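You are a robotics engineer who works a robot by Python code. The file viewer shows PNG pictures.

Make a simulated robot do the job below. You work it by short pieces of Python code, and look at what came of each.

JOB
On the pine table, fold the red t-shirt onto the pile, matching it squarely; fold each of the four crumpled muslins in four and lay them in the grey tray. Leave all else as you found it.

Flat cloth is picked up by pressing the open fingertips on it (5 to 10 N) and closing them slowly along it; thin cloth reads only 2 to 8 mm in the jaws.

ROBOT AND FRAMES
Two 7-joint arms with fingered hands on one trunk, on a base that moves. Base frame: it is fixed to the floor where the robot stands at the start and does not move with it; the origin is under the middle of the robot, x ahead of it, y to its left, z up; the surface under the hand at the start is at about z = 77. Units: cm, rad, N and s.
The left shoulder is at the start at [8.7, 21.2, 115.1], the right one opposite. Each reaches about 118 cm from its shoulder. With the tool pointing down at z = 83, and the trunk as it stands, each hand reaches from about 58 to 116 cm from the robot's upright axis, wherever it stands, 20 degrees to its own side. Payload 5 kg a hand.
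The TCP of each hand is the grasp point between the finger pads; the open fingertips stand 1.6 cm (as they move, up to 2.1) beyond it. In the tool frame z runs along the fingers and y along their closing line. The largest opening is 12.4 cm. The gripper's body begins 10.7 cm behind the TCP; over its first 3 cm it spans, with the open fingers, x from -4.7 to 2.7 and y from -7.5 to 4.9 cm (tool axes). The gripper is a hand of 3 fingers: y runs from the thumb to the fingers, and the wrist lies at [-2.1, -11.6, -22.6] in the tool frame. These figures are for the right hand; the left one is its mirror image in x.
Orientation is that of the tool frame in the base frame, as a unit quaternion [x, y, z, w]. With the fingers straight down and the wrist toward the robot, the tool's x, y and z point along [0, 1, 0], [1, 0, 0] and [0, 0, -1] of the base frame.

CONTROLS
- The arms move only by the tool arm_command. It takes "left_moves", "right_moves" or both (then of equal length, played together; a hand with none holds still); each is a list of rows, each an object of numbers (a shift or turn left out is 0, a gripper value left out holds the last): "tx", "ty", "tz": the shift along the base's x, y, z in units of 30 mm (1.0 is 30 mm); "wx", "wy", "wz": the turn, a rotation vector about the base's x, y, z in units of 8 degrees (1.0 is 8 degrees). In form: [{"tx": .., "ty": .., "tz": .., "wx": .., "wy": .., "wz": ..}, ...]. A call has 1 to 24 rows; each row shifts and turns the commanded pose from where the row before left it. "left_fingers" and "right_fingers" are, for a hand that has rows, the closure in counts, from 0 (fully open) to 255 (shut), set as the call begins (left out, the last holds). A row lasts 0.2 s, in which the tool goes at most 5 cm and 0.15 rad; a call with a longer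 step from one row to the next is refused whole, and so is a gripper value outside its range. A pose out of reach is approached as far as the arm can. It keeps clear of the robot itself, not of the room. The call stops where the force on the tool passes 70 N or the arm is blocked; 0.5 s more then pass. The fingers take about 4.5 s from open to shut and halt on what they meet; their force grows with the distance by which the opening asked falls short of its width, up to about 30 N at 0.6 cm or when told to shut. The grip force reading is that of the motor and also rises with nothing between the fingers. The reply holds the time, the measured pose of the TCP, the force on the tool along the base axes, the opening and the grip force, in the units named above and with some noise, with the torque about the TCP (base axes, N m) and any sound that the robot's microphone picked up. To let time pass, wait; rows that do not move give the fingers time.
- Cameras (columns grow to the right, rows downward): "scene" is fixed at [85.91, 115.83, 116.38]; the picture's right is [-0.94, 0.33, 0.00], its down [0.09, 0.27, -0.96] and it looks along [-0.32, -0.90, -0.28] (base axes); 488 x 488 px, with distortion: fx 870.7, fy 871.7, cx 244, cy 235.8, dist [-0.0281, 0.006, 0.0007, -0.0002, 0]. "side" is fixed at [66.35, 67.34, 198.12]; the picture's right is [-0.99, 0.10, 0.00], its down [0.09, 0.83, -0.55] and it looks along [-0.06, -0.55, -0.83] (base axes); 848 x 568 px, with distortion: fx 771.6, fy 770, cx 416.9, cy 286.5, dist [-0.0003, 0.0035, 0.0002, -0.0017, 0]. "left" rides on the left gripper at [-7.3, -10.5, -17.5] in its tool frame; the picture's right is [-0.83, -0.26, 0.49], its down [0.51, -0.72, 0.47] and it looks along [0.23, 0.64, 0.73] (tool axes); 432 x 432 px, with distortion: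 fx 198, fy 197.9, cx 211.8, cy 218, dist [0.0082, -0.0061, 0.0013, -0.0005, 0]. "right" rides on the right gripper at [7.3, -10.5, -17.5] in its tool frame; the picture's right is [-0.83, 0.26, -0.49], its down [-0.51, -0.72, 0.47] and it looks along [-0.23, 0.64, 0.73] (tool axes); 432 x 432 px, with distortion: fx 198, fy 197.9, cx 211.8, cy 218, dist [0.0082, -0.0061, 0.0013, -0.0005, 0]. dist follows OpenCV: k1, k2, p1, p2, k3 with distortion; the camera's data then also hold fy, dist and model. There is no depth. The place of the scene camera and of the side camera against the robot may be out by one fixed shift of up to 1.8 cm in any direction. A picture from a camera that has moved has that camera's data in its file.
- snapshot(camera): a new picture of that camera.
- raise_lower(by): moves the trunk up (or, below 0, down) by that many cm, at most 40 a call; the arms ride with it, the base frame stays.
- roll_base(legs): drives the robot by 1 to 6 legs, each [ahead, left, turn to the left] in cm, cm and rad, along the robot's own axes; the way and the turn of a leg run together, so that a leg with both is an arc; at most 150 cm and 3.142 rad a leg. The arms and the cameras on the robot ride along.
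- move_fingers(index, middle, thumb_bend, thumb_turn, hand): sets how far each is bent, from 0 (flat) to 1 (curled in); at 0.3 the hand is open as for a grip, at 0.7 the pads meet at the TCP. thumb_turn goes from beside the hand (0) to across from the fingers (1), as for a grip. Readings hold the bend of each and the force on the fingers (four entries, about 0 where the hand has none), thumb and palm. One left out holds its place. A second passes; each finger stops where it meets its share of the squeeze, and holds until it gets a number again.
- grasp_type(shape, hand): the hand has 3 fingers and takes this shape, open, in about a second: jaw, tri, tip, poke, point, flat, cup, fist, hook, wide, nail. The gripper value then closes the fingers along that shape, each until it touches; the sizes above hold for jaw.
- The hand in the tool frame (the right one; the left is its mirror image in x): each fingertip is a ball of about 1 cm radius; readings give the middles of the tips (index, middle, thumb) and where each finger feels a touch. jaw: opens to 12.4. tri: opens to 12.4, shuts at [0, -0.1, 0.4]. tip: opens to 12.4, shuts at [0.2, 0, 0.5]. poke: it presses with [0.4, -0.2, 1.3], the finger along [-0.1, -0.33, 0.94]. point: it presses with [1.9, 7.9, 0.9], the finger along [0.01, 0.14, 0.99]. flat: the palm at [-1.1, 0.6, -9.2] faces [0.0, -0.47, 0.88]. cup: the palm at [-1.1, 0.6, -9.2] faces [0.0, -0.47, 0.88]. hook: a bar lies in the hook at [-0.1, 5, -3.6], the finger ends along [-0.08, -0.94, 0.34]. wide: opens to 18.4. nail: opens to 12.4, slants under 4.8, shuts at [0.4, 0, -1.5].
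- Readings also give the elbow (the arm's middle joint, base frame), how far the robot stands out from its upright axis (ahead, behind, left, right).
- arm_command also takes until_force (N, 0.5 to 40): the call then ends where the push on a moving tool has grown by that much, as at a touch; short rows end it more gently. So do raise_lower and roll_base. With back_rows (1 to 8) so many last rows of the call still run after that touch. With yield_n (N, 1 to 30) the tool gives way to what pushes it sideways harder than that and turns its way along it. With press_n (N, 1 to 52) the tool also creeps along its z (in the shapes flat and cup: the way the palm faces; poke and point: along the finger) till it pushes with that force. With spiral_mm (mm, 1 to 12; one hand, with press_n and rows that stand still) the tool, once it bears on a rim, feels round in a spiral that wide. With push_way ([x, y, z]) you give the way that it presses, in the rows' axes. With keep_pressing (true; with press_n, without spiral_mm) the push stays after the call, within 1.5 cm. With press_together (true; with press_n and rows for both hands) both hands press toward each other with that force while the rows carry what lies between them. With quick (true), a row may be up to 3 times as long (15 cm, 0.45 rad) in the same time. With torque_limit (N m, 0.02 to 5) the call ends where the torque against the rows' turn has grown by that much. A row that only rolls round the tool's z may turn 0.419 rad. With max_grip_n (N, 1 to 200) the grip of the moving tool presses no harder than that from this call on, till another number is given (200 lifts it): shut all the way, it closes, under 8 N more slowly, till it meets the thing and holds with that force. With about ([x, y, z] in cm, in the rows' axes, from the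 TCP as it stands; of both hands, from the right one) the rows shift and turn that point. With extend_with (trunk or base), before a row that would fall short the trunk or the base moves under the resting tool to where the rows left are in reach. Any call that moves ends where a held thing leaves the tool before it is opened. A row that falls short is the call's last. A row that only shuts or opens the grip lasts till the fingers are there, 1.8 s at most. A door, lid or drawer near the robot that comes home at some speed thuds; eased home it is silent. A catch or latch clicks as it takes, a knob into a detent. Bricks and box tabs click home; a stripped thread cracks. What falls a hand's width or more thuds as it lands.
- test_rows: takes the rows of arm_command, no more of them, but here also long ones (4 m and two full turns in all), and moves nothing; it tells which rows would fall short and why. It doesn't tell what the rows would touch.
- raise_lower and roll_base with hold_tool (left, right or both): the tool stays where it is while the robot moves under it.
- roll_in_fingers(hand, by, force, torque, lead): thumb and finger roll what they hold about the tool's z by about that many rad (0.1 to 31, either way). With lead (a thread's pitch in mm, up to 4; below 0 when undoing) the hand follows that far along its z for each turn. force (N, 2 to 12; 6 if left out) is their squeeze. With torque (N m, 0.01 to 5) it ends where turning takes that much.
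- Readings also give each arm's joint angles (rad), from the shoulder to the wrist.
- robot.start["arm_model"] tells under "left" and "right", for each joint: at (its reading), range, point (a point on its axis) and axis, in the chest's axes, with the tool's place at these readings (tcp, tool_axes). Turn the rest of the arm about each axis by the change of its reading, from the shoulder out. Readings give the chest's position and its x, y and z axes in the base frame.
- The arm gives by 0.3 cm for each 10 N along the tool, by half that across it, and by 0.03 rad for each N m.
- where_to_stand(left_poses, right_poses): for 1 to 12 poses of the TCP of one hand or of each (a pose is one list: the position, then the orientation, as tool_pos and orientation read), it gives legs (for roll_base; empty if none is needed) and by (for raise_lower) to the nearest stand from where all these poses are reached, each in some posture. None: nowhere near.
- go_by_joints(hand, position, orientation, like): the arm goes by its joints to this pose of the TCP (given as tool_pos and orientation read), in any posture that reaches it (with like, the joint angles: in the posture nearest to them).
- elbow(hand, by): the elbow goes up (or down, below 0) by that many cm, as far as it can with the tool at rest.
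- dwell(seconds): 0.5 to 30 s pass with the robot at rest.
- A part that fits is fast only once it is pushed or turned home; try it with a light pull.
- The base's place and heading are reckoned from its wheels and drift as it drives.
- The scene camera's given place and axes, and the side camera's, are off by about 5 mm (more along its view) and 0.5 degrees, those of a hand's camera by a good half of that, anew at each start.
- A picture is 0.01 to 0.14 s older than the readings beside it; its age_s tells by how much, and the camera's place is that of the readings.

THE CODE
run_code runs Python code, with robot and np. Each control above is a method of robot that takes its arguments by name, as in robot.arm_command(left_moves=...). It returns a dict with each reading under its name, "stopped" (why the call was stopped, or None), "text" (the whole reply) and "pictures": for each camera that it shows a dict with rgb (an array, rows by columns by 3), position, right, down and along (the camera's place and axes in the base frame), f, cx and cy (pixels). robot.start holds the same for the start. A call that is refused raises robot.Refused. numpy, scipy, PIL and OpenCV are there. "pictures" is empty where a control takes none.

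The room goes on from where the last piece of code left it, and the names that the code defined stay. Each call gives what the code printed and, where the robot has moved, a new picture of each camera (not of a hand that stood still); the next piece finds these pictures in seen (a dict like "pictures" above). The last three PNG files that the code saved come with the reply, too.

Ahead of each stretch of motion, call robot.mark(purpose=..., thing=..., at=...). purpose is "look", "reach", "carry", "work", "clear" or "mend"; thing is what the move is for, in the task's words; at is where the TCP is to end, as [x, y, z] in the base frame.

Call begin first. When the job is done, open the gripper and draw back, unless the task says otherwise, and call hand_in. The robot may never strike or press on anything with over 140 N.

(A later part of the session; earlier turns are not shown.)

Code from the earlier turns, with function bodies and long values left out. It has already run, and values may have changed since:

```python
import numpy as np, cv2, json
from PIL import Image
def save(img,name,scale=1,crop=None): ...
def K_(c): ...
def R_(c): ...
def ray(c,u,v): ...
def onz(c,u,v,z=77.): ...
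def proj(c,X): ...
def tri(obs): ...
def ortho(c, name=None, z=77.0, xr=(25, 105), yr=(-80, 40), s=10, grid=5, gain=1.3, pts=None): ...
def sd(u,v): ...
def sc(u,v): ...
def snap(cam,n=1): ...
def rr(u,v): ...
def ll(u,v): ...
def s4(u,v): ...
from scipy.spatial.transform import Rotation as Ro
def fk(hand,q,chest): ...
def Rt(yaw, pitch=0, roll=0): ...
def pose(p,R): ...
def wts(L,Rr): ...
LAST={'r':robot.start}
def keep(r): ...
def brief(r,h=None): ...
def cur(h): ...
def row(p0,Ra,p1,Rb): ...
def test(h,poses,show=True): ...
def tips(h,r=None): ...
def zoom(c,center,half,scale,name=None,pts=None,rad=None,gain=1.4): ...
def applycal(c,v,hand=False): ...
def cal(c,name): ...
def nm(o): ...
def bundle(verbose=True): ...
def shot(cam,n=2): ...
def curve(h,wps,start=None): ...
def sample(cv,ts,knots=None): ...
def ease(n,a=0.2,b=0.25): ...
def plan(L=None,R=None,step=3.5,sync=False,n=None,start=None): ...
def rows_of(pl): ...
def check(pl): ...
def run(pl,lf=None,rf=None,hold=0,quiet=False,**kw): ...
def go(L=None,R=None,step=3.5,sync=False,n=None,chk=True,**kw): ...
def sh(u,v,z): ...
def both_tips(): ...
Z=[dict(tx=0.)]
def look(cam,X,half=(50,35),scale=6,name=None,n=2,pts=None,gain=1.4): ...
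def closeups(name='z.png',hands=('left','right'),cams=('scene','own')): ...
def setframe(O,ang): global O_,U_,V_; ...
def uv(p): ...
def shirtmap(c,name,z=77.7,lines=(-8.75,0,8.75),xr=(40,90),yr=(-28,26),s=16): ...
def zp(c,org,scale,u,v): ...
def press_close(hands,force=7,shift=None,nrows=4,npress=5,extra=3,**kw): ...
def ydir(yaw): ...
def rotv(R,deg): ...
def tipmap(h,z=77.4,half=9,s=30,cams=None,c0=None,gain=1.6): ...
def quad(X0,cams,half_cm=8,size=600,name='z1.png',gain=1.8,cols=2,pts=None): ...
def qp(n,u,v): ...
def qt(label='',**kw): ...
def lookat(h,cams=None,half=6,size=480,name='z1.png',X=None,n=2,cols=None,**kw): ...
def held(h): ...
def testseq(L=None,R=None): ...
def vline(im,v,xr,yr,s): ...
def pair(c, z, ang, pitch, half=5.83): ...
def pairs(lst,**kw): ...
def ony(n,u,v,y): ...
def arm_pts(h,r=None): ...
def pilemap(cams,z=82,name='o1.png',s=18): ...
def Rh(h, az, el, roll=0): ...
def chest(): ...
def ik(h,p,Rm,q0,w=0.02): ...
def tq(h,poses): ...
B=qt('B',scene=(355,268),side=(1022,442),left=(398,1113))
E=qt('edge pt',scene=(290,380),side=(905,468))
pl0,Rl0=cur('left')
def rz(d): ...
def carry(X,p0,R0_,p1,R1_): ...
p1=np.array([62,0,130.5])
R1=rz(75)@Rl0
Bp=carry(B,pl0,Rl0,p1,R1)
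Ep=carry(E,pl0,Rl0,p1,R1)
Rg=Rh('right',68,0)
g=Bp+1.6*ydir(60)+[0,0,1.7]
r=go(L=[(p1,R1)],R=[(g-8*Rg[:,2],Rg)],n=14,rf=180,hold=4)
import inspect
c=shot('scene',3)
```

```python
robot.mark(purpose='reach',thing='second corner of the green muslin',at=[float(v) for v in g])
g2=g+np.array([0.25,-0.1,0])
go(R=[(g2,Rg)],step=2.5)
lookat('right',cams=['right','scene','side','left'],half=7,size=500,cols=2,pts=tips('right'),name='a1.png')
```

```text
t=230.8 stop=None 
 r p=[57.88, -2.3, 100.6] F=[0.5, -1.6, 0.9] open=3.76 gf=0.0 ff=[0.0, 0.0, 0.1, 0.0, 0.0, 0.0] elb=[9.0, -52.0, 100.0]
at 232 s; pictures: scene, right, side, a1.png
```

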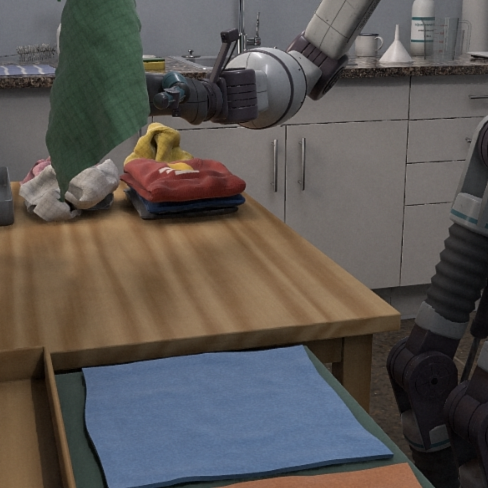

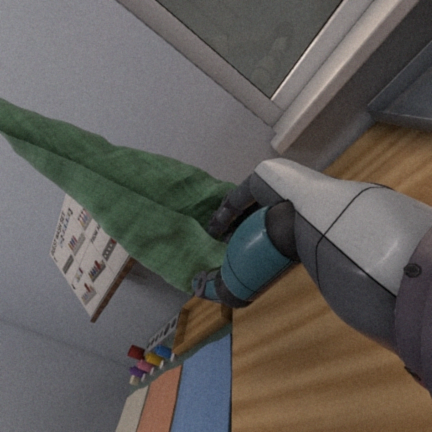

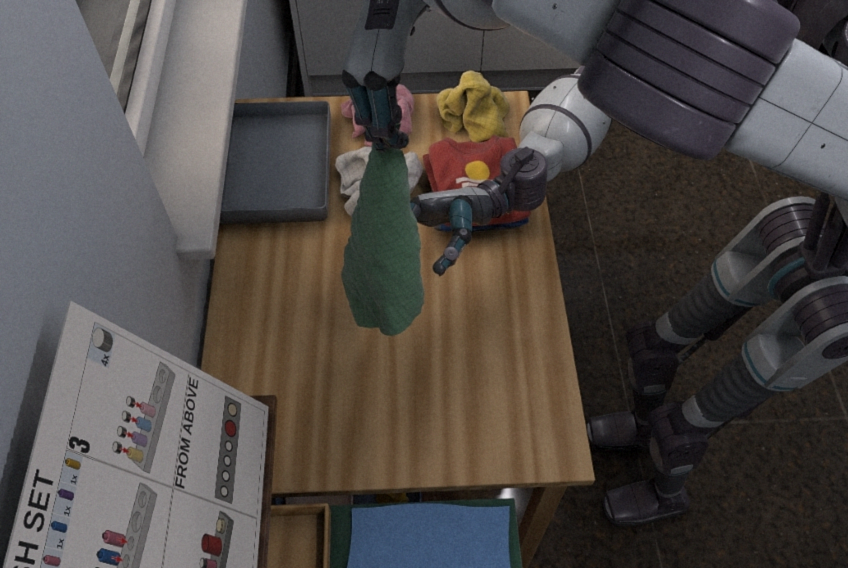

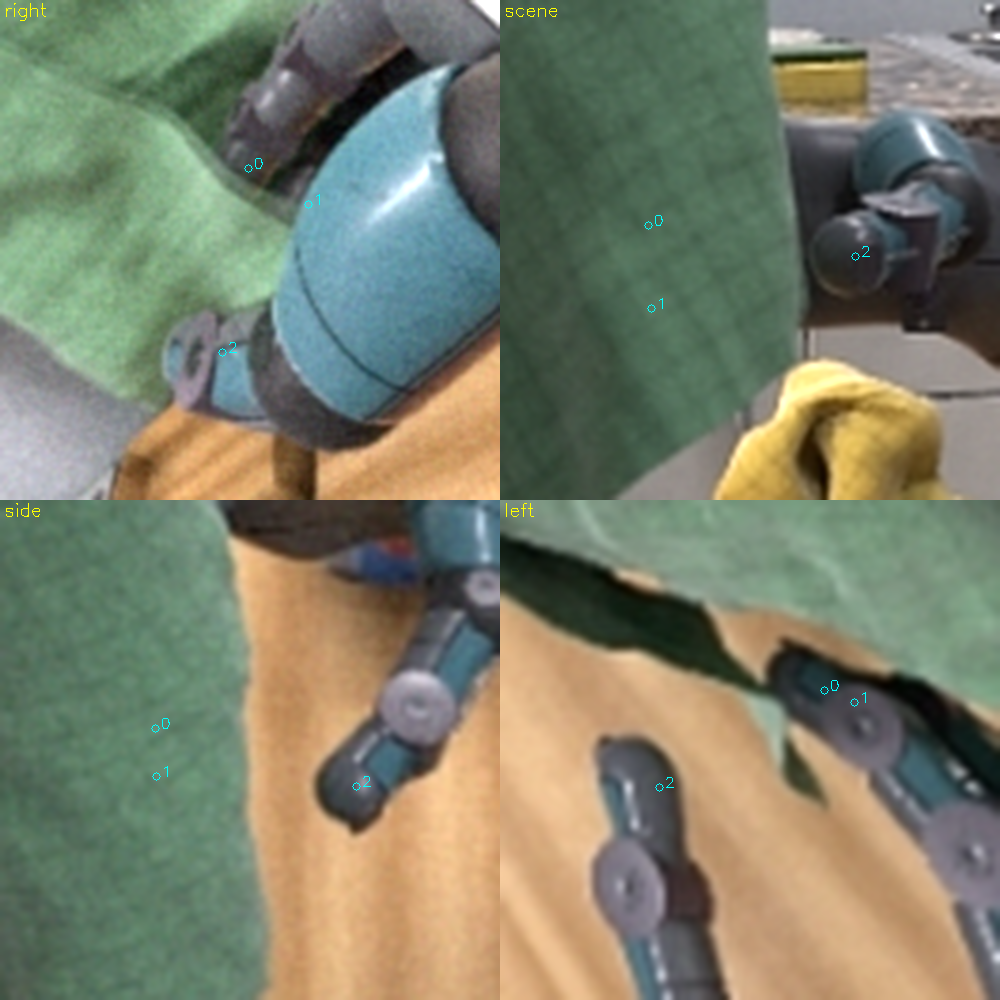

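```python
r=keep(robot.arm_command(right_moves=Z,right_fingers=255)); brief(r,'right'); print(r['right_fingertips'])
lookat('right',cams=['right','scene','side','left'],half=7,size=500,cols=2,pts=tips('right'),name='a1.png')
print(r['left_joints'] if 'left_joints' in r else [k for k in r])
```

```text
t=234.5 stop=None 
 r p=[57.91, -2.27, 100.65] F=[0.7, -1.5, 1.6] open=0.00 gf=30.1 ff=[0.0, 0.0, 0.0, 0.0, 0.0, 0.1] elb=[9.0, -52.0, 100.0]
[[0.85, 0.46, 0.52], [-1.5, -0.22, 0.3], [-0.01, -1.11, 0.45]]
['stopped', 'text', 'clock', 'left_tool_pos', 'left_orientation', 'left_contact_force', 'left_mean force', 'left_torque', 'left_opening', 'left_gripper_force', 'left_shape', 'left_bend', 'left_finger forces', 'left_fingertips', 'left_joint angles', 'left_elbow', 'right_tool_pos', 'right_orientation', 'right_contact_force', 'right_mean force', 'right_torque', 'right_opening', 'right_gripper_force', 'right_shape', 'right_bend', 'right_finger forces', 'right_fingertips', 'right_joint angles', 'right_elbow', "right joints allow a turn about the tool's z of", 'trunk travel left (down, up)', 'robot x, y, heading', 'stands out', 'chest position', 'chest axes', 'pictures']
at 235 s; pictures: scene, right, side, a1.png
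```

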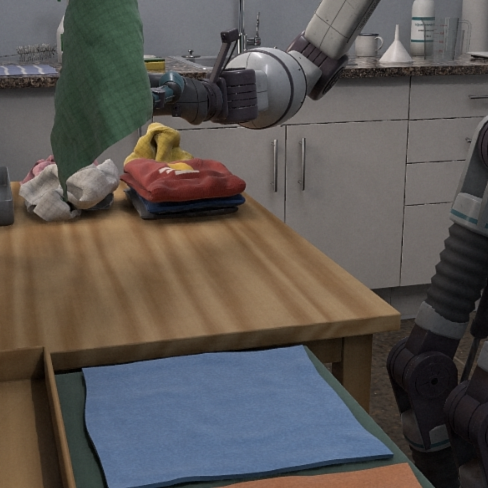

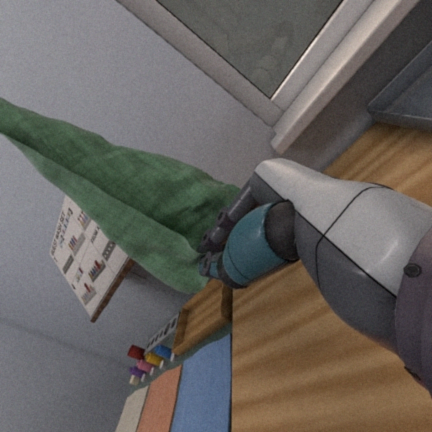

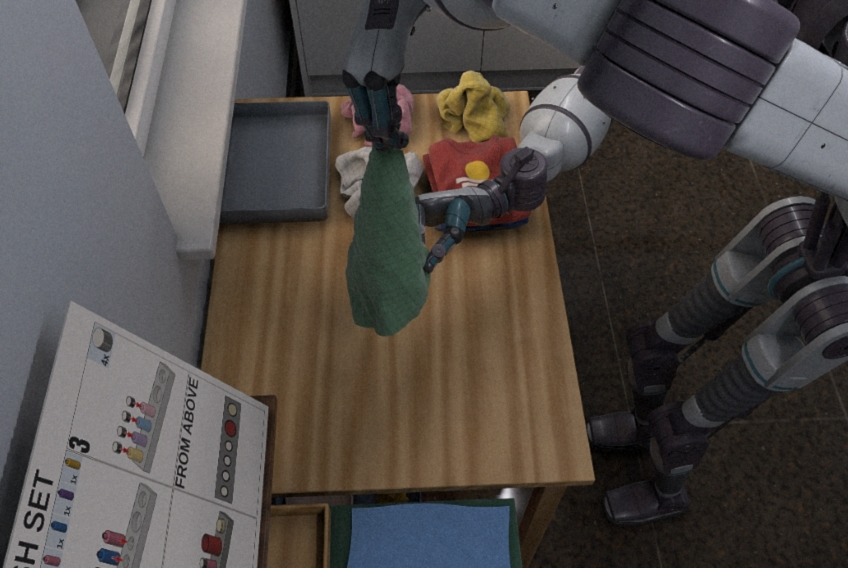

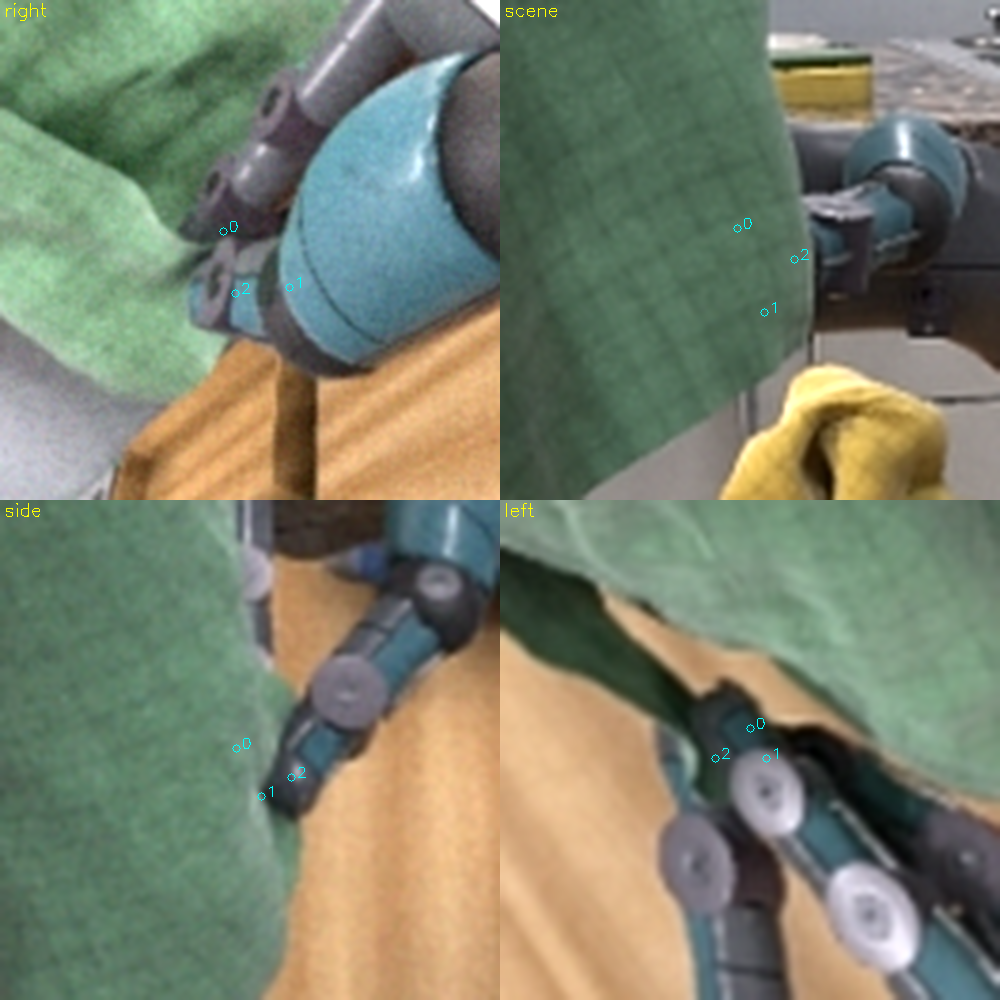

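```python
def simpath(h,wps,q0=None,start=None,verbose=True):
    q=np.array(LAST['r'][h+'_joint angles'] if q0 is None else q0); p,Rm=start or cur(h); ch=chest(); out=[]
    for P,Q in wps:
        P=np.array(P,float); n=int(max(np.linalg.norm(P-p)/5,Ro.from_matrix(Q@Rm.T).magnitude()/0.2))+1; emax=0
        rv=Ro.from_matrix(Q@Rm.T).as_rotvec()
        for t in np.linspace(0,1,n+1)[1:]:
            q,e=ik(h,p+(P-p)*t,Ro.from_rotvec(rv*t).as_matrix()@Rm,q); emax=max(emax,e)
        p,Rm=P,Q; pts=fk(h,q,ch)[2]
        if verbose: print(h[0],np.round(P,1),'e=%.2f'%emax,'q',np.round(q,2),'elb',np.round(pts[3]),'wr',np.round(pts[5]))
        out.append(q)
    return out
def Rdir(az,el,tw=0):
    # fingers point to (az, el<0); thumb on top (tool y down/back); tw: twist about tool z
    a,e=np.radians([az,el]); z=np.array([np.cos(a)*np.cos(e),np.sin(a)*np.cos(e),np.sin(e)])
    y=np.array([0,0,-1.])+z*z[2]; y/=np.linalg.norm(y)
    return np.stack([np.cross(y,z),y,z],1)@Ro.from_euler('z',tw,degrees=True).as_matrix()
for yaw,pit,rol in [(65,10,12),(75,0,0),(80,-20,0),(90,-25,-15),(70,-20,-20),(60,-20,-25)]:
    Rl=Rt(yaw,pit,rol); print((yaw,pit,rol),'z',np.round(Rl[:,2],2))
    w=[([55,15,115],Rl),([62,15,105],Rl),([78,15,93],Rl),([58,15,81],Rl)]
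    print(tq('left',w)); simpath('left',w)
```

```text
(65, 10, 12) z [-0.12  0.24 -0.96]
left hand would fall short: row 4 (row 4: the arm would meet the other arm; short by 8.7 cm and 0.0 rad; the last pose is in reach with the trunk moved by -5.0 cm; with extend_with the robot looks for a place from which the rows a
l [ 55.  15. 115.] e=0.00 q [ 2.28  0.42 -2.16  2.07  1.58 -1.86  2.55] elb [ 42.  38. 156.] wr [ 51.   0. 135.]
l [ 62.  15. 105.] e=0.00 q [ 2.11  0.35 -2.24  1.86  1.43 -1.75  2.5 ] elb [ 46.  35. 149.] wr [ 58.   0. 125.]
l [78. 15. 93.] e=0.00 q [ 1.87  0.18 -2.3   1.27  1.33 -1.58  2.22] elb [ 50.  27. 138.] wr [ 74.   0. 113.]
l [58. 15. 81.] e=0.00 q [ 1.76  0.25 -2.37  1.71  1.23 -1.6   2.69] elb [ 49.  30. 133.] wr [ 54.   0. 101.]
(75, 0, 0) z [ 0.  0. -1.]
OK
l [ 55.  15. 115.] e=0.00 q [ 2.28  0.56 -2.11  2.14  1.57 -1.74  2.75] elb [ 40.  44. 155.] wr [ 50.   4. 138.]
l [ 62.  15. 105.] e=0.00 q [ 2.12  0.49 -2.19  1.94  1.42 -1.63  2.7 ] elb [ 44.  41. 149.] wr [ 57.   4. 128.]
l [78. 15. 93.] e=0.00 q [ 1.88  0.31 -2.22  1.38  1.34 -1.46  2.44] elb [ 49.  33. 139.] wr [ 73.   4. 116.]
l [58. 15. 81.] e=0.00 q [ 1.77  0.38 -2.33  1.81  1.16 -1.46  2.9 ] elb [ 48.  36. 134.] wr [ 53.   4. 104.]
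(80, -20, 0) z [-0.06 -0.34 -0.94]
OK
l [ 55.  15. 115.] e=0.00 q [ 2.23  0.76 -2.02  2.12  1.66 -1.57  2.67] elb [ 36.  52. 151.] wr [ 52.  12. 140.]
l [ 62.  15. 105.] e=0.00 q [ 2.07  0.68 -2.08  1.93  1.52 -1.45  2.61] elb [ 40.  49. 146.] wr [ 59.  12. 130.]
l [78. 15. 93.] e=0.00 q [ 1.84  0.46 -2.09  1.37  1.5  -1.3   2.33] elb [ 46.  40. 137.] wr [ 75.  12. 118.]
l [58. 15. 81.] e=0.00 q [ 1.74  0.59 -2.22  1.83  1.21 -1.22  2.78] elb [ 43.  46. 133.] wr [ 55.  12. 106.]
(90, -25, -15) z [ 0.26 -0.41 -0.88]
left hand would fall short: row 1, 2, 3 (row 1: joint 3, 7 at its end (1 is at the shoulder); short by 1.2 cm and 0.052 rad; another posture of the arm reaches the last pose; with extend_with the robot looks for a place from which
l [ 55.  15. 115.] e=0.02 q [ 1.49  0.84 -1.17  2.26  1.27 -2.    2.99] elb [ 35.  55. 128.] wr [ 47.  13. 139.]
l [ 62.  15. 105.] e=0.00 q [ 1.39  0.81 -1.28  2.08  1.07 -1.83  2.87] elb [ 36.  53. 124.] wr [ 54.  13. 129.]
l [78. 15. 93.] e=0.00 q [ 1.36  0.61 -1.36  1.54  0.93 -1.57  2.61] elb [ 40.  46. 120.] wr [ 70.  13. 117.]
l [58. 15. 81.] e=0.00 q [ 1.11  0.79 -1.47  1.95  0.73 -1.54  2.92] elb [ 31.  52. 114.] wr [ 50.  13. 105.]
(70, -20, -20) z [ 0.21 -0.42 -0.88]
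OK
l [ 55.  15. 115.] e=0.00 q [ 2.23  0.87 -2.03  2.33  1.31 -1.44  2.84] elb [ 33.  56. 149.] wr [ 45.  15. 138.]
l [ 62.  15. 105.] e=0.00 q [ 2.06  0.79 -2.11  2.14  1.14 -1.31  2.82] elb [ 37.  53. 145.] wr [ 52.  15. 128.]
l [78. 15. 93.] e=0.00 q [ 1.85  0.59 -2.12  1.62  1.13 -1.08  2.62] elb [ 44.  45. 137.] wr [ 68.  15. 116.]
l [58. 15. 81.] e=0.00 q [ 1.6   0.74 -2.12  2.    0.7  -1.23  2.99] elb [ 39.  51. 128.] wr [ 48.  15. 104.]
(60, -20, -25) z [ 0.21 -0.48 -0.85]
OK
l [ 55.  15. 115.] e=0.00 q [ 2.21  0.95 -2.03  2.38  1.19 -1.36  2.73] elb [ 30.  58. 148.] wr [ 43.  17. 137.]
l [ 62.  15. 105.] e=0.00 q [ 2.04  0.87 -2.1   2.18  1.01 -1.22  2.72] elb [ 35.  56. 143.] wr [ 50.  17. 127.]
l [78. 15. 93.] e=0.00 q [ 1.83  0.65 -2.11  1.66  1.01 -0.97  2.56] elb [ 42.  48. 137.] wr [ 66.  17. 115.]
l [58. 15. 81.] e=0.00 q [ 1.63  0.77 -2.19  2.02  0.56 -1.11  2.97] elb [ 38.  52. 129.] wr [ 46.  17. 103.]
at 235 s; pictures: scene, side
```

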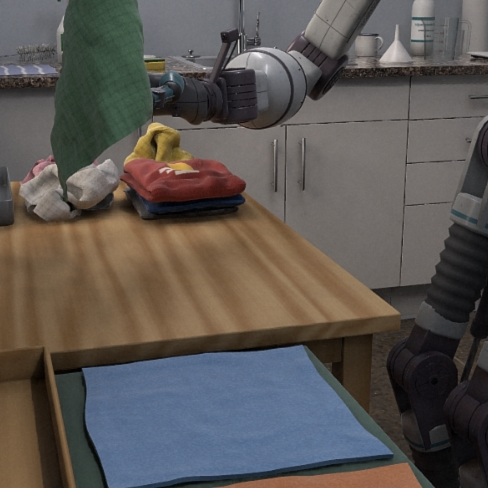

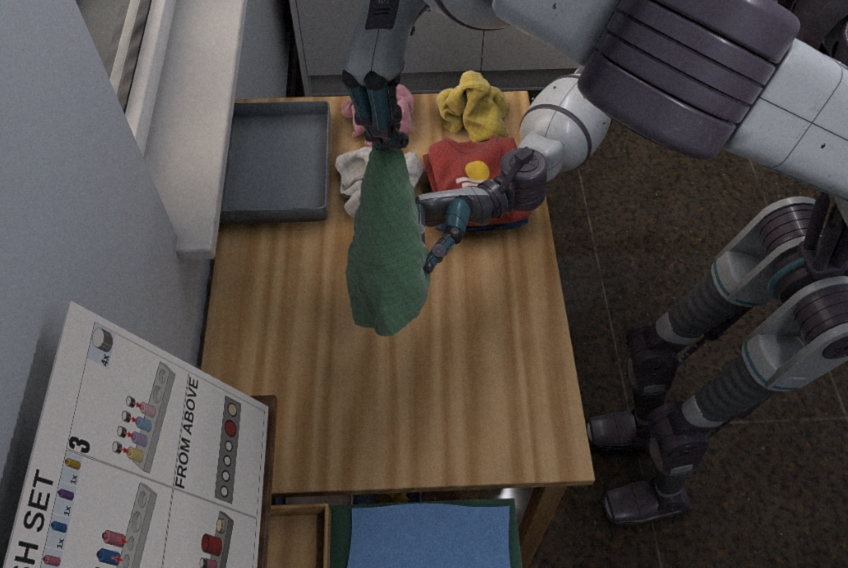

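```python
RlS=Rt(80,-25,0); RrS=Rt(0,10,15)
WR=[([56.5,-7,104],Rh('right',92,-8)),([55.5,-11,110],Rh('right',100,-35)),([55,-14,115],RrS)]
WL=[([60,4,128],Rt(70,0,8)),([57.5,10,122],Rt(75,-12,4)),([55,15,115],RlS)]
simpath('right',WR+[([78,-14,93],RrS),([58,-14,81],Rt(0,30,10))]); 
pl=plan(L=WL,R=WR,sync=True); print(check(pl), len(pl['left'][0])); print(np.round(np.linalg.norm(pl['left'][0]-pl['right'][0],axis=1),1))
testseq(L=WL+[([78,15,93],RlS),([58,15,81],RlS)],R=WR+[([78,-14,93],RrS),([58,-14,81],Rt(0,30,10))])
```

```text
r [ 56.5  -7.  104. ] e=0.00 q [ 0.58  1.02 -0.86  2.04  2.42 -0.12 -0.01] elb [ 14. -61. 112.] wr [ 46. -30. 105.]
r [ 55.5 -11.  110. ] e=0.00 q [ 1.19  1.24 -1.27  2.18  1.46 -0.38  0.96] elb [ 18. -65. 127.] wr [ 48. -32. 121.]
r [ 55. -14. 115.] e=0.00 q [ 1.37  1.13 -1.19  2.46  0.74 -1.26  1.42] elb [ 24. -63. 128.] wr [ 40. -22. 134.]
r [ 78. -14.  93.] e=0.00 q [ 1.22  0.81 -1.33  1.72  0.54 -0.81  1.24] elb [ 33. -54. 118.] wr [ 63. -22. 112.]
r [ 58. -14.  81.] e=0.00 q [ 0.65  0.91 -1.27  2.03 -0.57 -0.93  1.77] elb [ 17. -57. 108.] wr [ 37. -20.  94.]
True 15
[30.2 29.8 29.  27.8 26.6 25.3 24.3 24.2 24.6 25.4 26.4 27.5 28.3 28.8
 29. ]
OK
at 235 s; pictures: scene, side
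```

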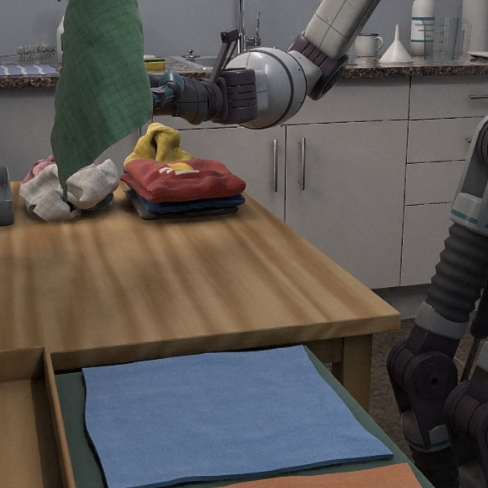

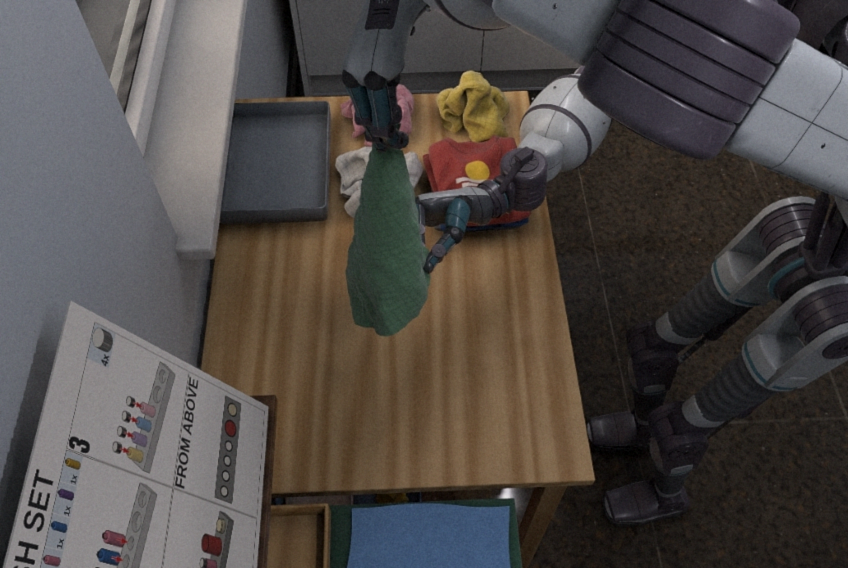

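```python
WR=[([56.5,-7,104],Rh('right',92,-8)),([55,-11,110],Rh('right',100,-35)),([53,-14,114],RrS)]
WL=[([60,4,128],Rt(70,0,8)),([56.5,10,122],Rt(75,-12,4)),([53,15,114],RlS)]
robot.mark(purpose='work',thing='spread the green muslin',at=[53,-14,114])
r=go(L=WL,R=WR,sync=True,hold=2)
print(r['left_joint angles'],r['right_joint angles'])
quad(np.array([53,0.5,98.]),{c:shot(c,1) for c in ['scene','side','left','right']},half_cm=24,size=520,name='a1.png')
```

```text
t=239.1 stop=None 
 l p=[52.97, 15.07, 114.01] F=[0.3, 1.0, 0.0] open=0.00 gf=29.7 ff=[0.1, 0.1, 0.1, 0.0, 0.0, 0.1] elb=[34.0, 53.0, 153.0] 
 r p=[53.0, -14.13, 113.99] F=[-0.3, 0.1, 0.0] open=0.00 gf=30.1 ff=[0.1, 0.0, 0.1, 0.0, 0.1, 0.1] elb=[23.0, -62.0, 121.0]
[2.314, 0.791, -2.133, 2.178, 1.693, -1.426, 2.66] [1.031, 1.065, -0.848, 2.499, 0.698, -1.374, 1.314]
at 240 s; pictures: scene, right, left, side, a1.png
```

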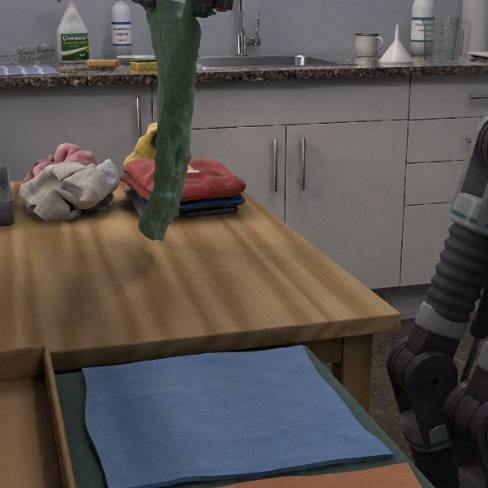

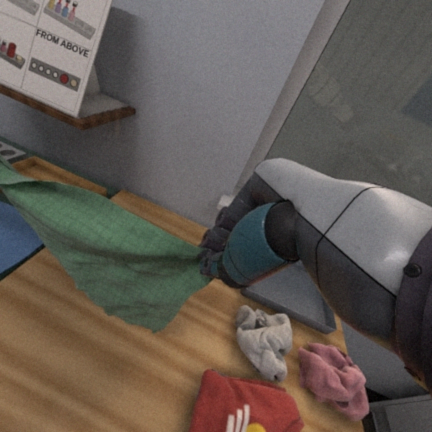

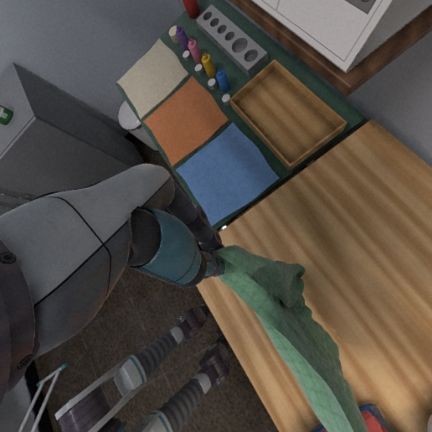

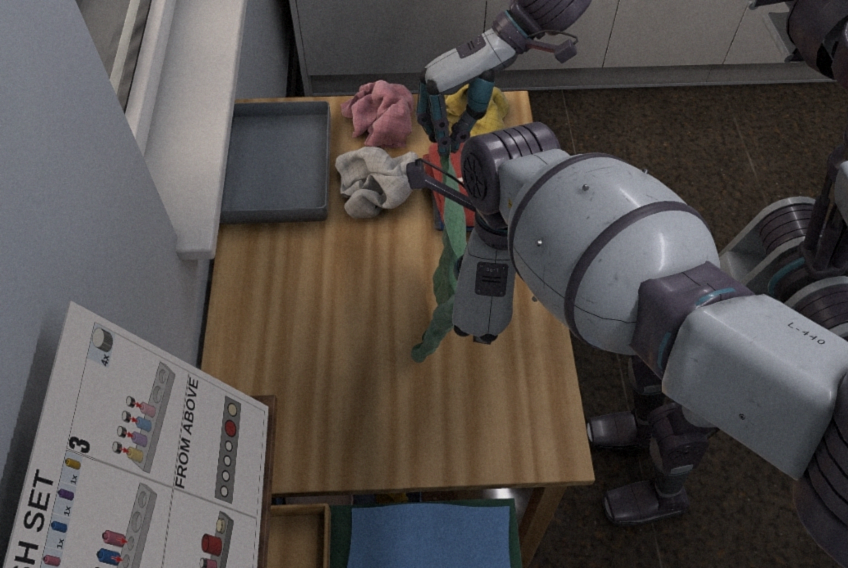

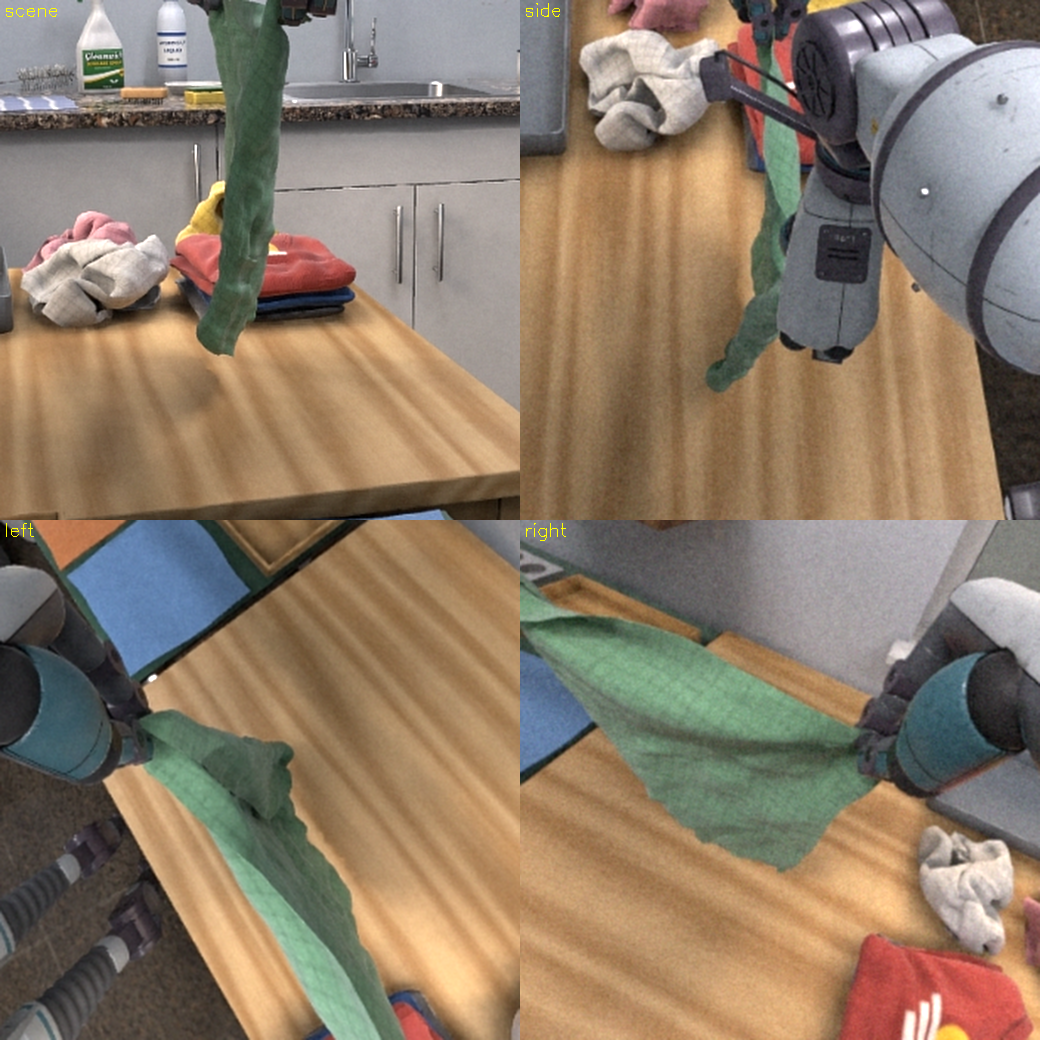

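```python
cams={c:shot(c,2) for c in ['scene','side','left','right']}
quad(np.array([55,0.5,84.]),cams,half_cm=22,size=640,name='a1.png')
```

```text
at 240 s; pictures: a1.png
```

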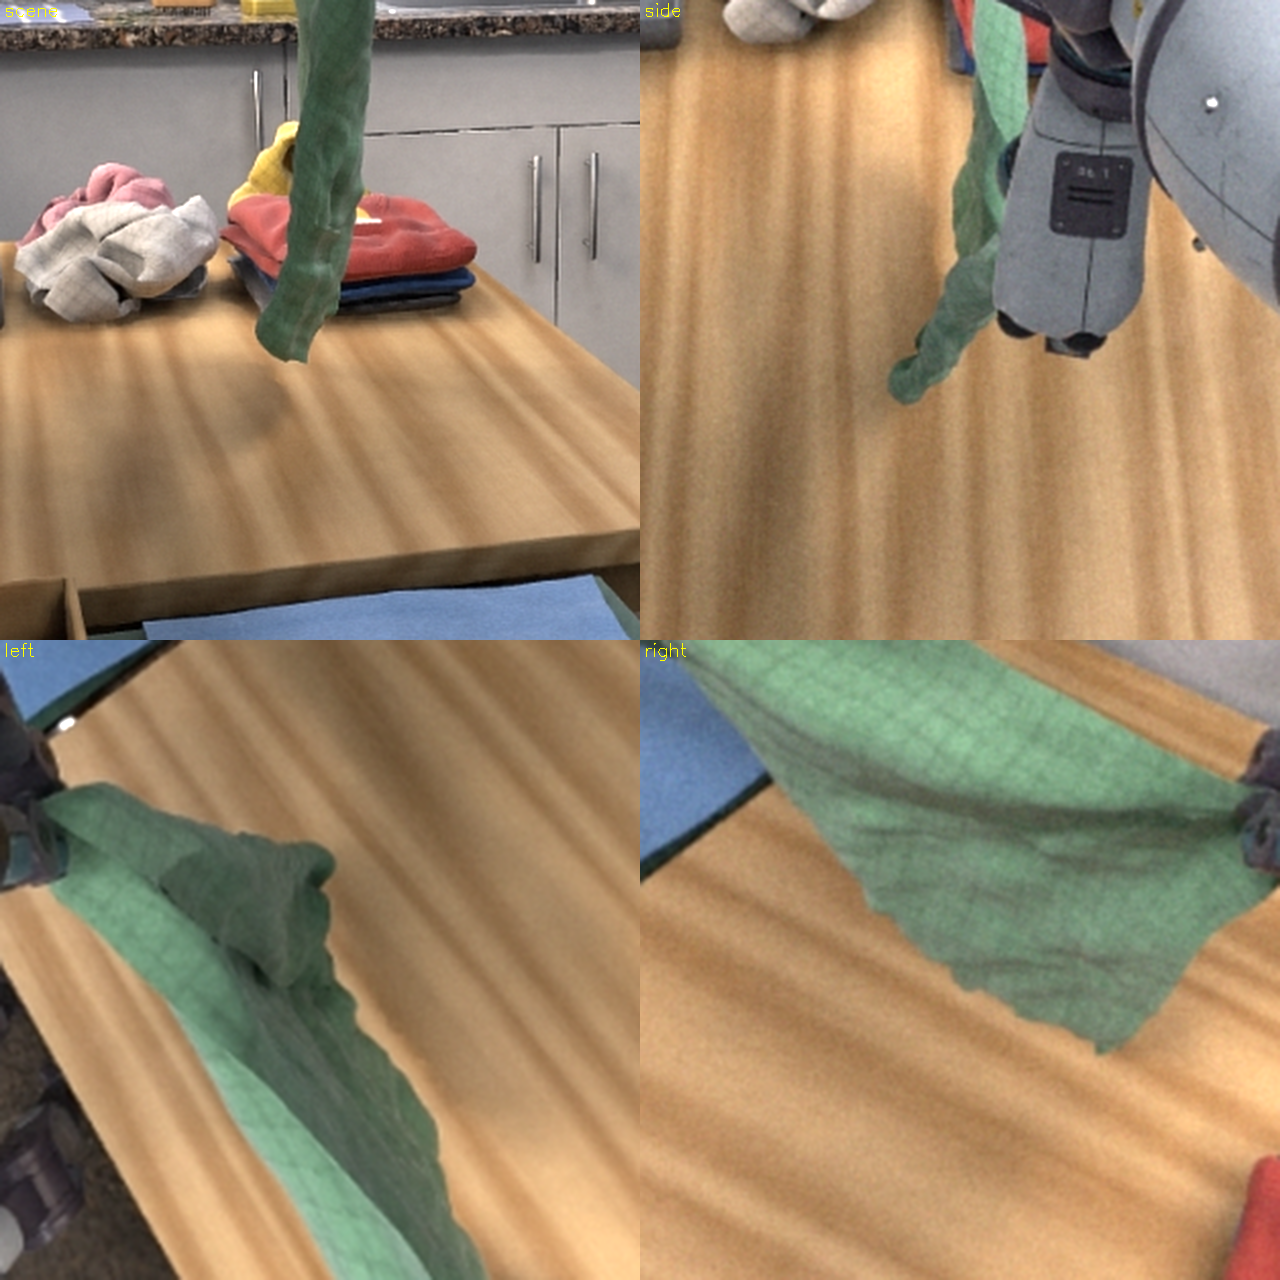

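```python
qt('bulge',scene=(258,338),side=(890,388),left=(333,862))
qt('tipD?',scene=(305,362),left=(285,987))
qt('tipD? b',scene=(305,362),side=(921,328))
qt('tipD? c',left=(285,987),side=(921,328))
qt('low',scene=(288,361),side=(908,403))
for uv_ in [(1098,1053),(872,908)]:
    c,p=qp('right',*uv_)
    for z in (82,83,84): print(z,onz(c,p[0],p[1],z) if False else None,end=' ')
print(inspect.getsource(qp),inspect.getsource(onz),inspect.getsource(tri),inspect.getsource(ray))
```

```text
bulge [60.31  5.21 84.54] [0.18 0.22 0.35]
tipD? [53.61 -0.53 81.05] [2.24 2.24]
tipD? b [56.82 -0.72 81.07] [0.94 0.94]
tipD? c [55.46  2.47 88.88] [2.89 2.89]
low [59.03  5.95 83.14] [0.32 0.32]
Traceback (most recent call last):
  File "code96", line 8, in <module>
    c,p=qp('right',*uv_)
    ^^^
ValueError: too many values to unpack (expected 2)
at 240 s; pictures: none, as the robot has not moved
```

```python
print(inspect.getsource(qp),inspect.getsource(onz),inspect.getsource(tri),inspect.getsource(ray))
cams={c:shot(c,6) for c in ['scene','side','left','right']}
def crop(c,u0,v0,u1,v1,s,g=1.8,gamma=1):
    a=c['rgb'][v0:v1,u0:u1].astype(np.float32); a=cv2.resize(a,None,fx=s,fy=s,interpolation=cv2.INTER_LANCZOS4)
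    return np.clip(255*np.clip(a*g/255,0,1)**gamma,0,255).astype(np.uint8)
Image.fromarray(np.hstack([crop(cams['scene'],120,0,220,250,4,2.6),crop(cams['side'],390,130,490,380,4,2.6),crop(cams['left'],200,232,380,432,5,2.2)])).save('a1.png')
```

```text
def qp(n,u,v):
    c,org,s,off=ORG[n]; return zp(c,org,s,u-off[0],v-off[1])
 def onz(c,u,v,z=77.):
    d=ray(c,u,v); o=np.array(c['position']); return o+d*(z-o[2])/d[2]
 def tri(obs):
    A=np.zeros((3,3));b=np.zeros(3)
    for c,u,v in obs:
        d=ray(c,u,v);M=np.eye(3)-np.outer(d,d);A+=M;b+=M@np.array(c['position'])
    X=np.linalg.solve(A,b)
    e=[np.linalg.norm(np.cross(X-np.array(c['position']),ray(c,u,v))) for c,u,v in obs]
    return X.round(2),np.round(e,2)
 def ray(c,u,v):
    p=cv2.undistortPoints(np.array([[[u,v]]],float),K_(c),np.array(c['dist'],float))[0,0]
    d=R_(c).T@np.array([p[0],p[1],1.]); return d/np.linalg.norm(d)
at 240 s; pictures: a1.png
```

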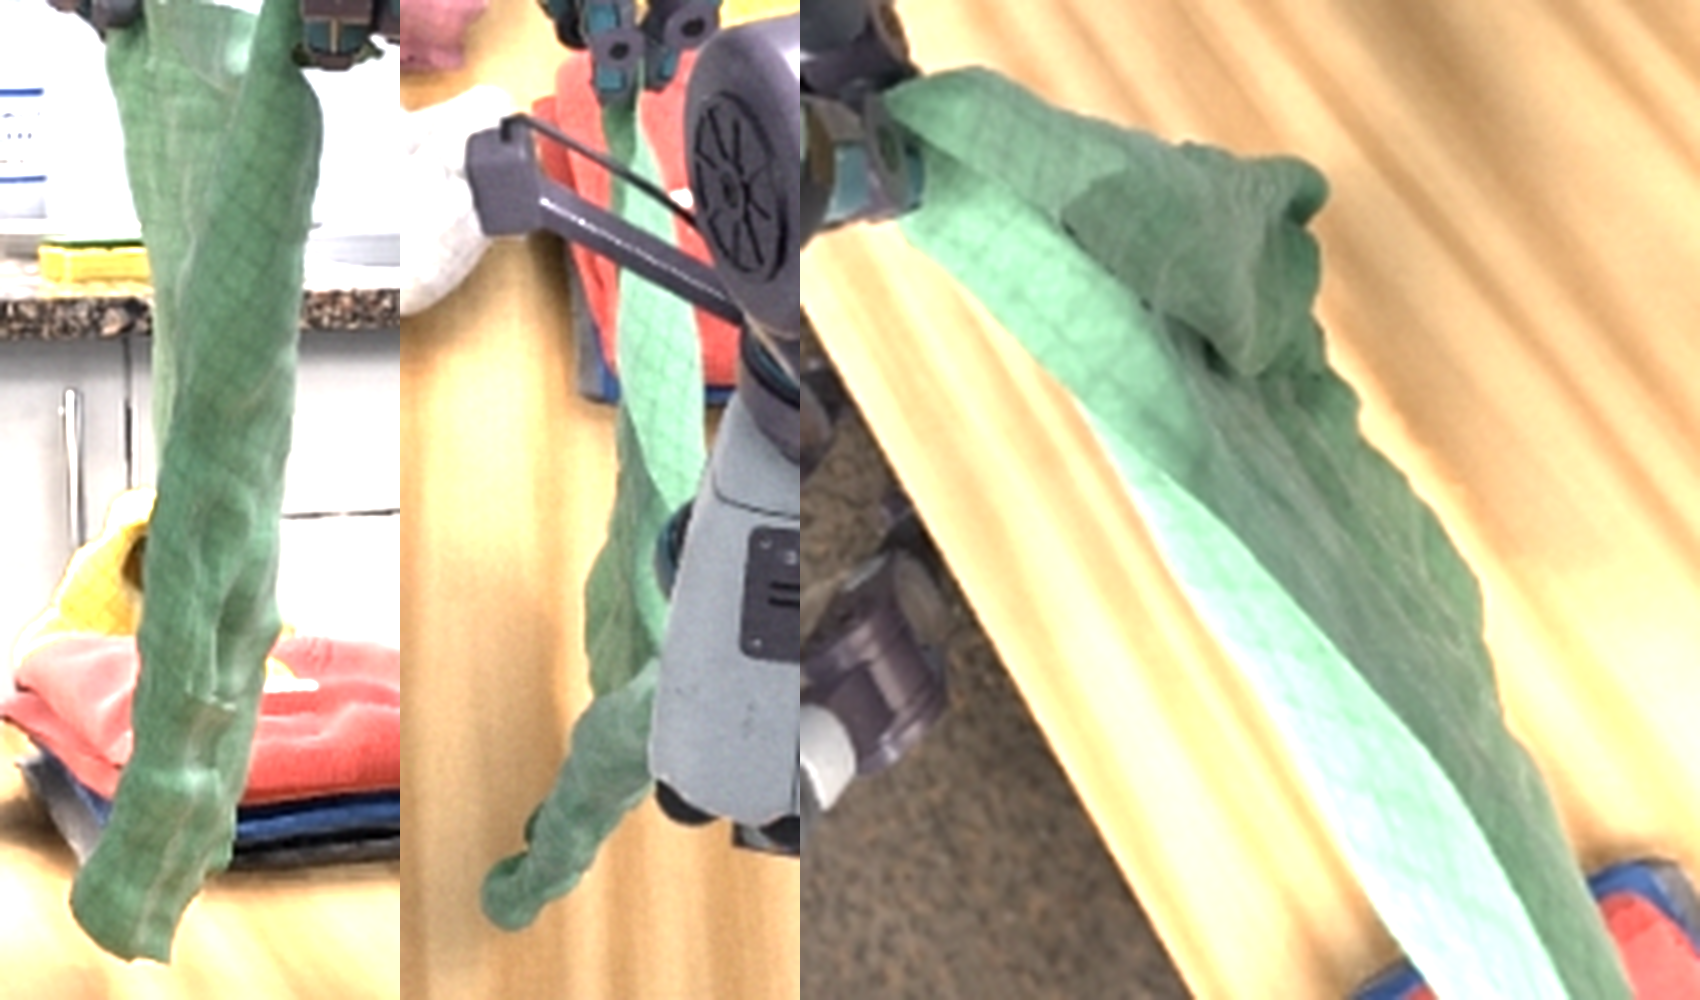

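```python
yL,yR=13.0,-16.2
RrE=Rt(0,22,10); RlE=Rt(78,-25,-5)
WL=[([79,yL,111.5],RlS),([70,yL,106],RlS),([61,yL,97],RlS),([52,yL,87],RlE),([46,yL,81],RlE)]
WR=[([79,yR,111.5],RrS),([70,yR,106],RrS),([61,yR,97],RrS),([52,yR,87],RrE),([46,yR,81],RrE)]
testseq(L=WL,R=WR); simpath('left',WL); simpath('right',WR)
def campos(h,p,Rm): return np.array(p)+Rm@np.array([7.3 if h=='right' else -7.3,-10.5,-17.5])
print(campos('left',*WL[0]), np.array(WL[0][0])+RlS@np.array([0,5,-11]))
```

```text
OK
l [ 79.   13.  111.5] e=0.00 q [ 2.09  0.48 -2.08  1.4   1.75 -1.41  2.23] elb [ 44.  40. 148.] wr [ 77.  12. 137.]
l [ 70.  13. 106.] e=0.00 q [ 2.1   0.58 -2.13  1.69  1.67 -1.33  2.43] elb [ 42.  45. 148.] wr [ 68.  12. 131.]
l [61. 13. 97.] e=0.00 q [ 2.03  0.63 -2.21  1.91  1.5  -1.23  2.65] elb [ 42.  47. 144.] wr [ 59.  12. 122.]
l [52. 13. 87.] e=0.00 q [ 1.88  0.65 -2.3   2.1   1.15 -1.15  2.97] elb [ 42.  48. 138.] wr [ 48.  13. 112.]
l [46. 13. 81.] e=0.00 q [ 1.56  0.76 -2.08  2.14  0.92 -1.32  2.99] elb [ 38.  52. 127.] wr [ 42.  13. 106.]
r [ 79.  -16.2 111.5] e=0.00 q [ 1.19  0.8  -0.91  1.82  0.77 -1.14  0.94] elb [ 33. -53. 118.] wr [ 64. -24. 130.]
r [ 70.  -16.2 106. ] e=0.00 q [ 1.03  0.91 -0.91  2.05  0.66 -1.12  1.08] elb [ 27. -57. 117.] wr [ 55. -24. 125.]
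r [ 61.  -16.2  97. ] e=0.00 q [ 0.81  1.   -0.94  2.2   0.43 -1.04  1.23] elb [ 20. -60. 114.] wr [ 46. -24. 116.]
r [ 52.  -16.2  87. ] e=0.00 q [ 0.44  1.   -0.98  2.27 -0.27 -0.98  1.48] elb [ 11. -60. 109.] wr [ 33. -22. 103.]
r [ 46.  -16.2  81. ] e=0.00 q [ 0.29  1.   -1.01  2.24 -0.49 -0.95  1.6 ] elb [  6. -60. 108.] wr [ 27. -22.  97.]
[ 85.82089089   9.64416995 131.79787802] [ 80.59414928  22.04086982 119.35629435]
at 240 s; pictures: scene, side
```

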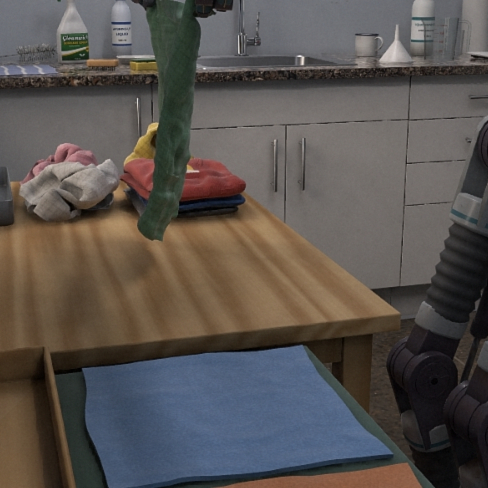

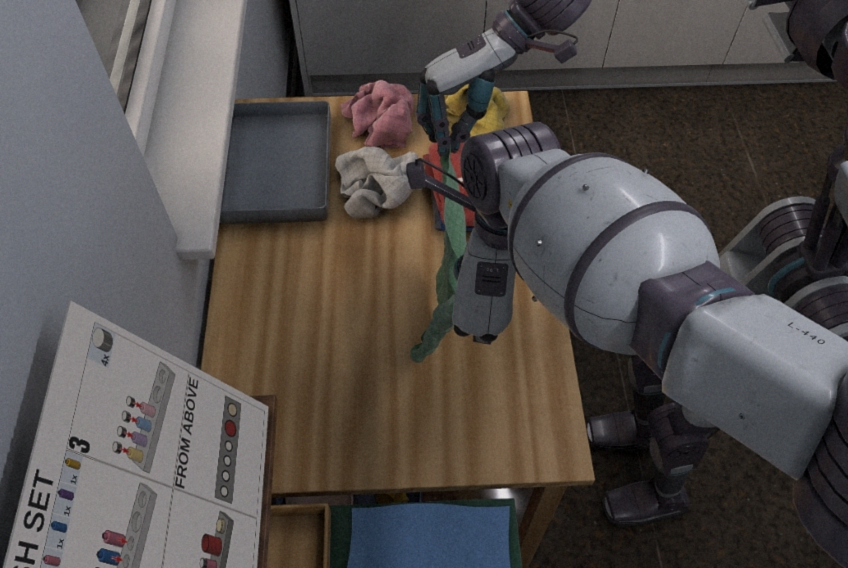

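```python
RlM=Rt(82,-12,0); RlE=Rt(74,-25,-5)
WL=[([66,yL,114],RlM),([75,yL,111.5],RlM)]
WR=[([66,yR,114],RrS),([75,yR,111.5],RrS)]
robot.mark(purpose='work',thing='lay the green muslin flat',at=[45,yR,81])
go(L=WL,R=WR,sync=True,quiet=True)
WL=[([71,yL,107.5],RlM),([63,yL,101],RlS),([55,yL,92],RlS),([49,yL,85],RlE),([45,yL,81.5],RlE)]
WR=[([71,yR,107.5],RrS),([63,yR,101],RrS),([55,yR,92],RrS),([49,yR,85],RrE),([45,yR,81.5],RrE)]
r=go(L=WL,R=WR,sync=True,step=3.0)
ims=[ortho(shot(c),z=77.4,xr=(38,86),yr=(-24,24),s=14,gain=1.6) for c in ['side','left','right','scene']]
Image.fromarray(np.vstack([np.hstack(ims[:2]),np.hstack(ims[2:])])).save('a1.png')
```

```text
t=246.7 stop=None 
 l p=[45.01, 12.97, 81.5] F=[-0.2, 1.2, -0.2] open=0.00 gf=30.5 ff=[0.0, 0.1, 0.1, 0.0, 0.0, 0.0] elb=[35.0, 54.0, 124.0] 
 r p=[45.0, -16.21, 81.5] F=[-0.2, 0.2, 0.0] open=0.00 gf=30.4 ff=[0.0, 0.1, 0.1, 0.0, 0.1, 0.0] elb=[6.0, -60.0, 109.0]
at 247 s; pictures: scene, right, left, side, a1.png
```

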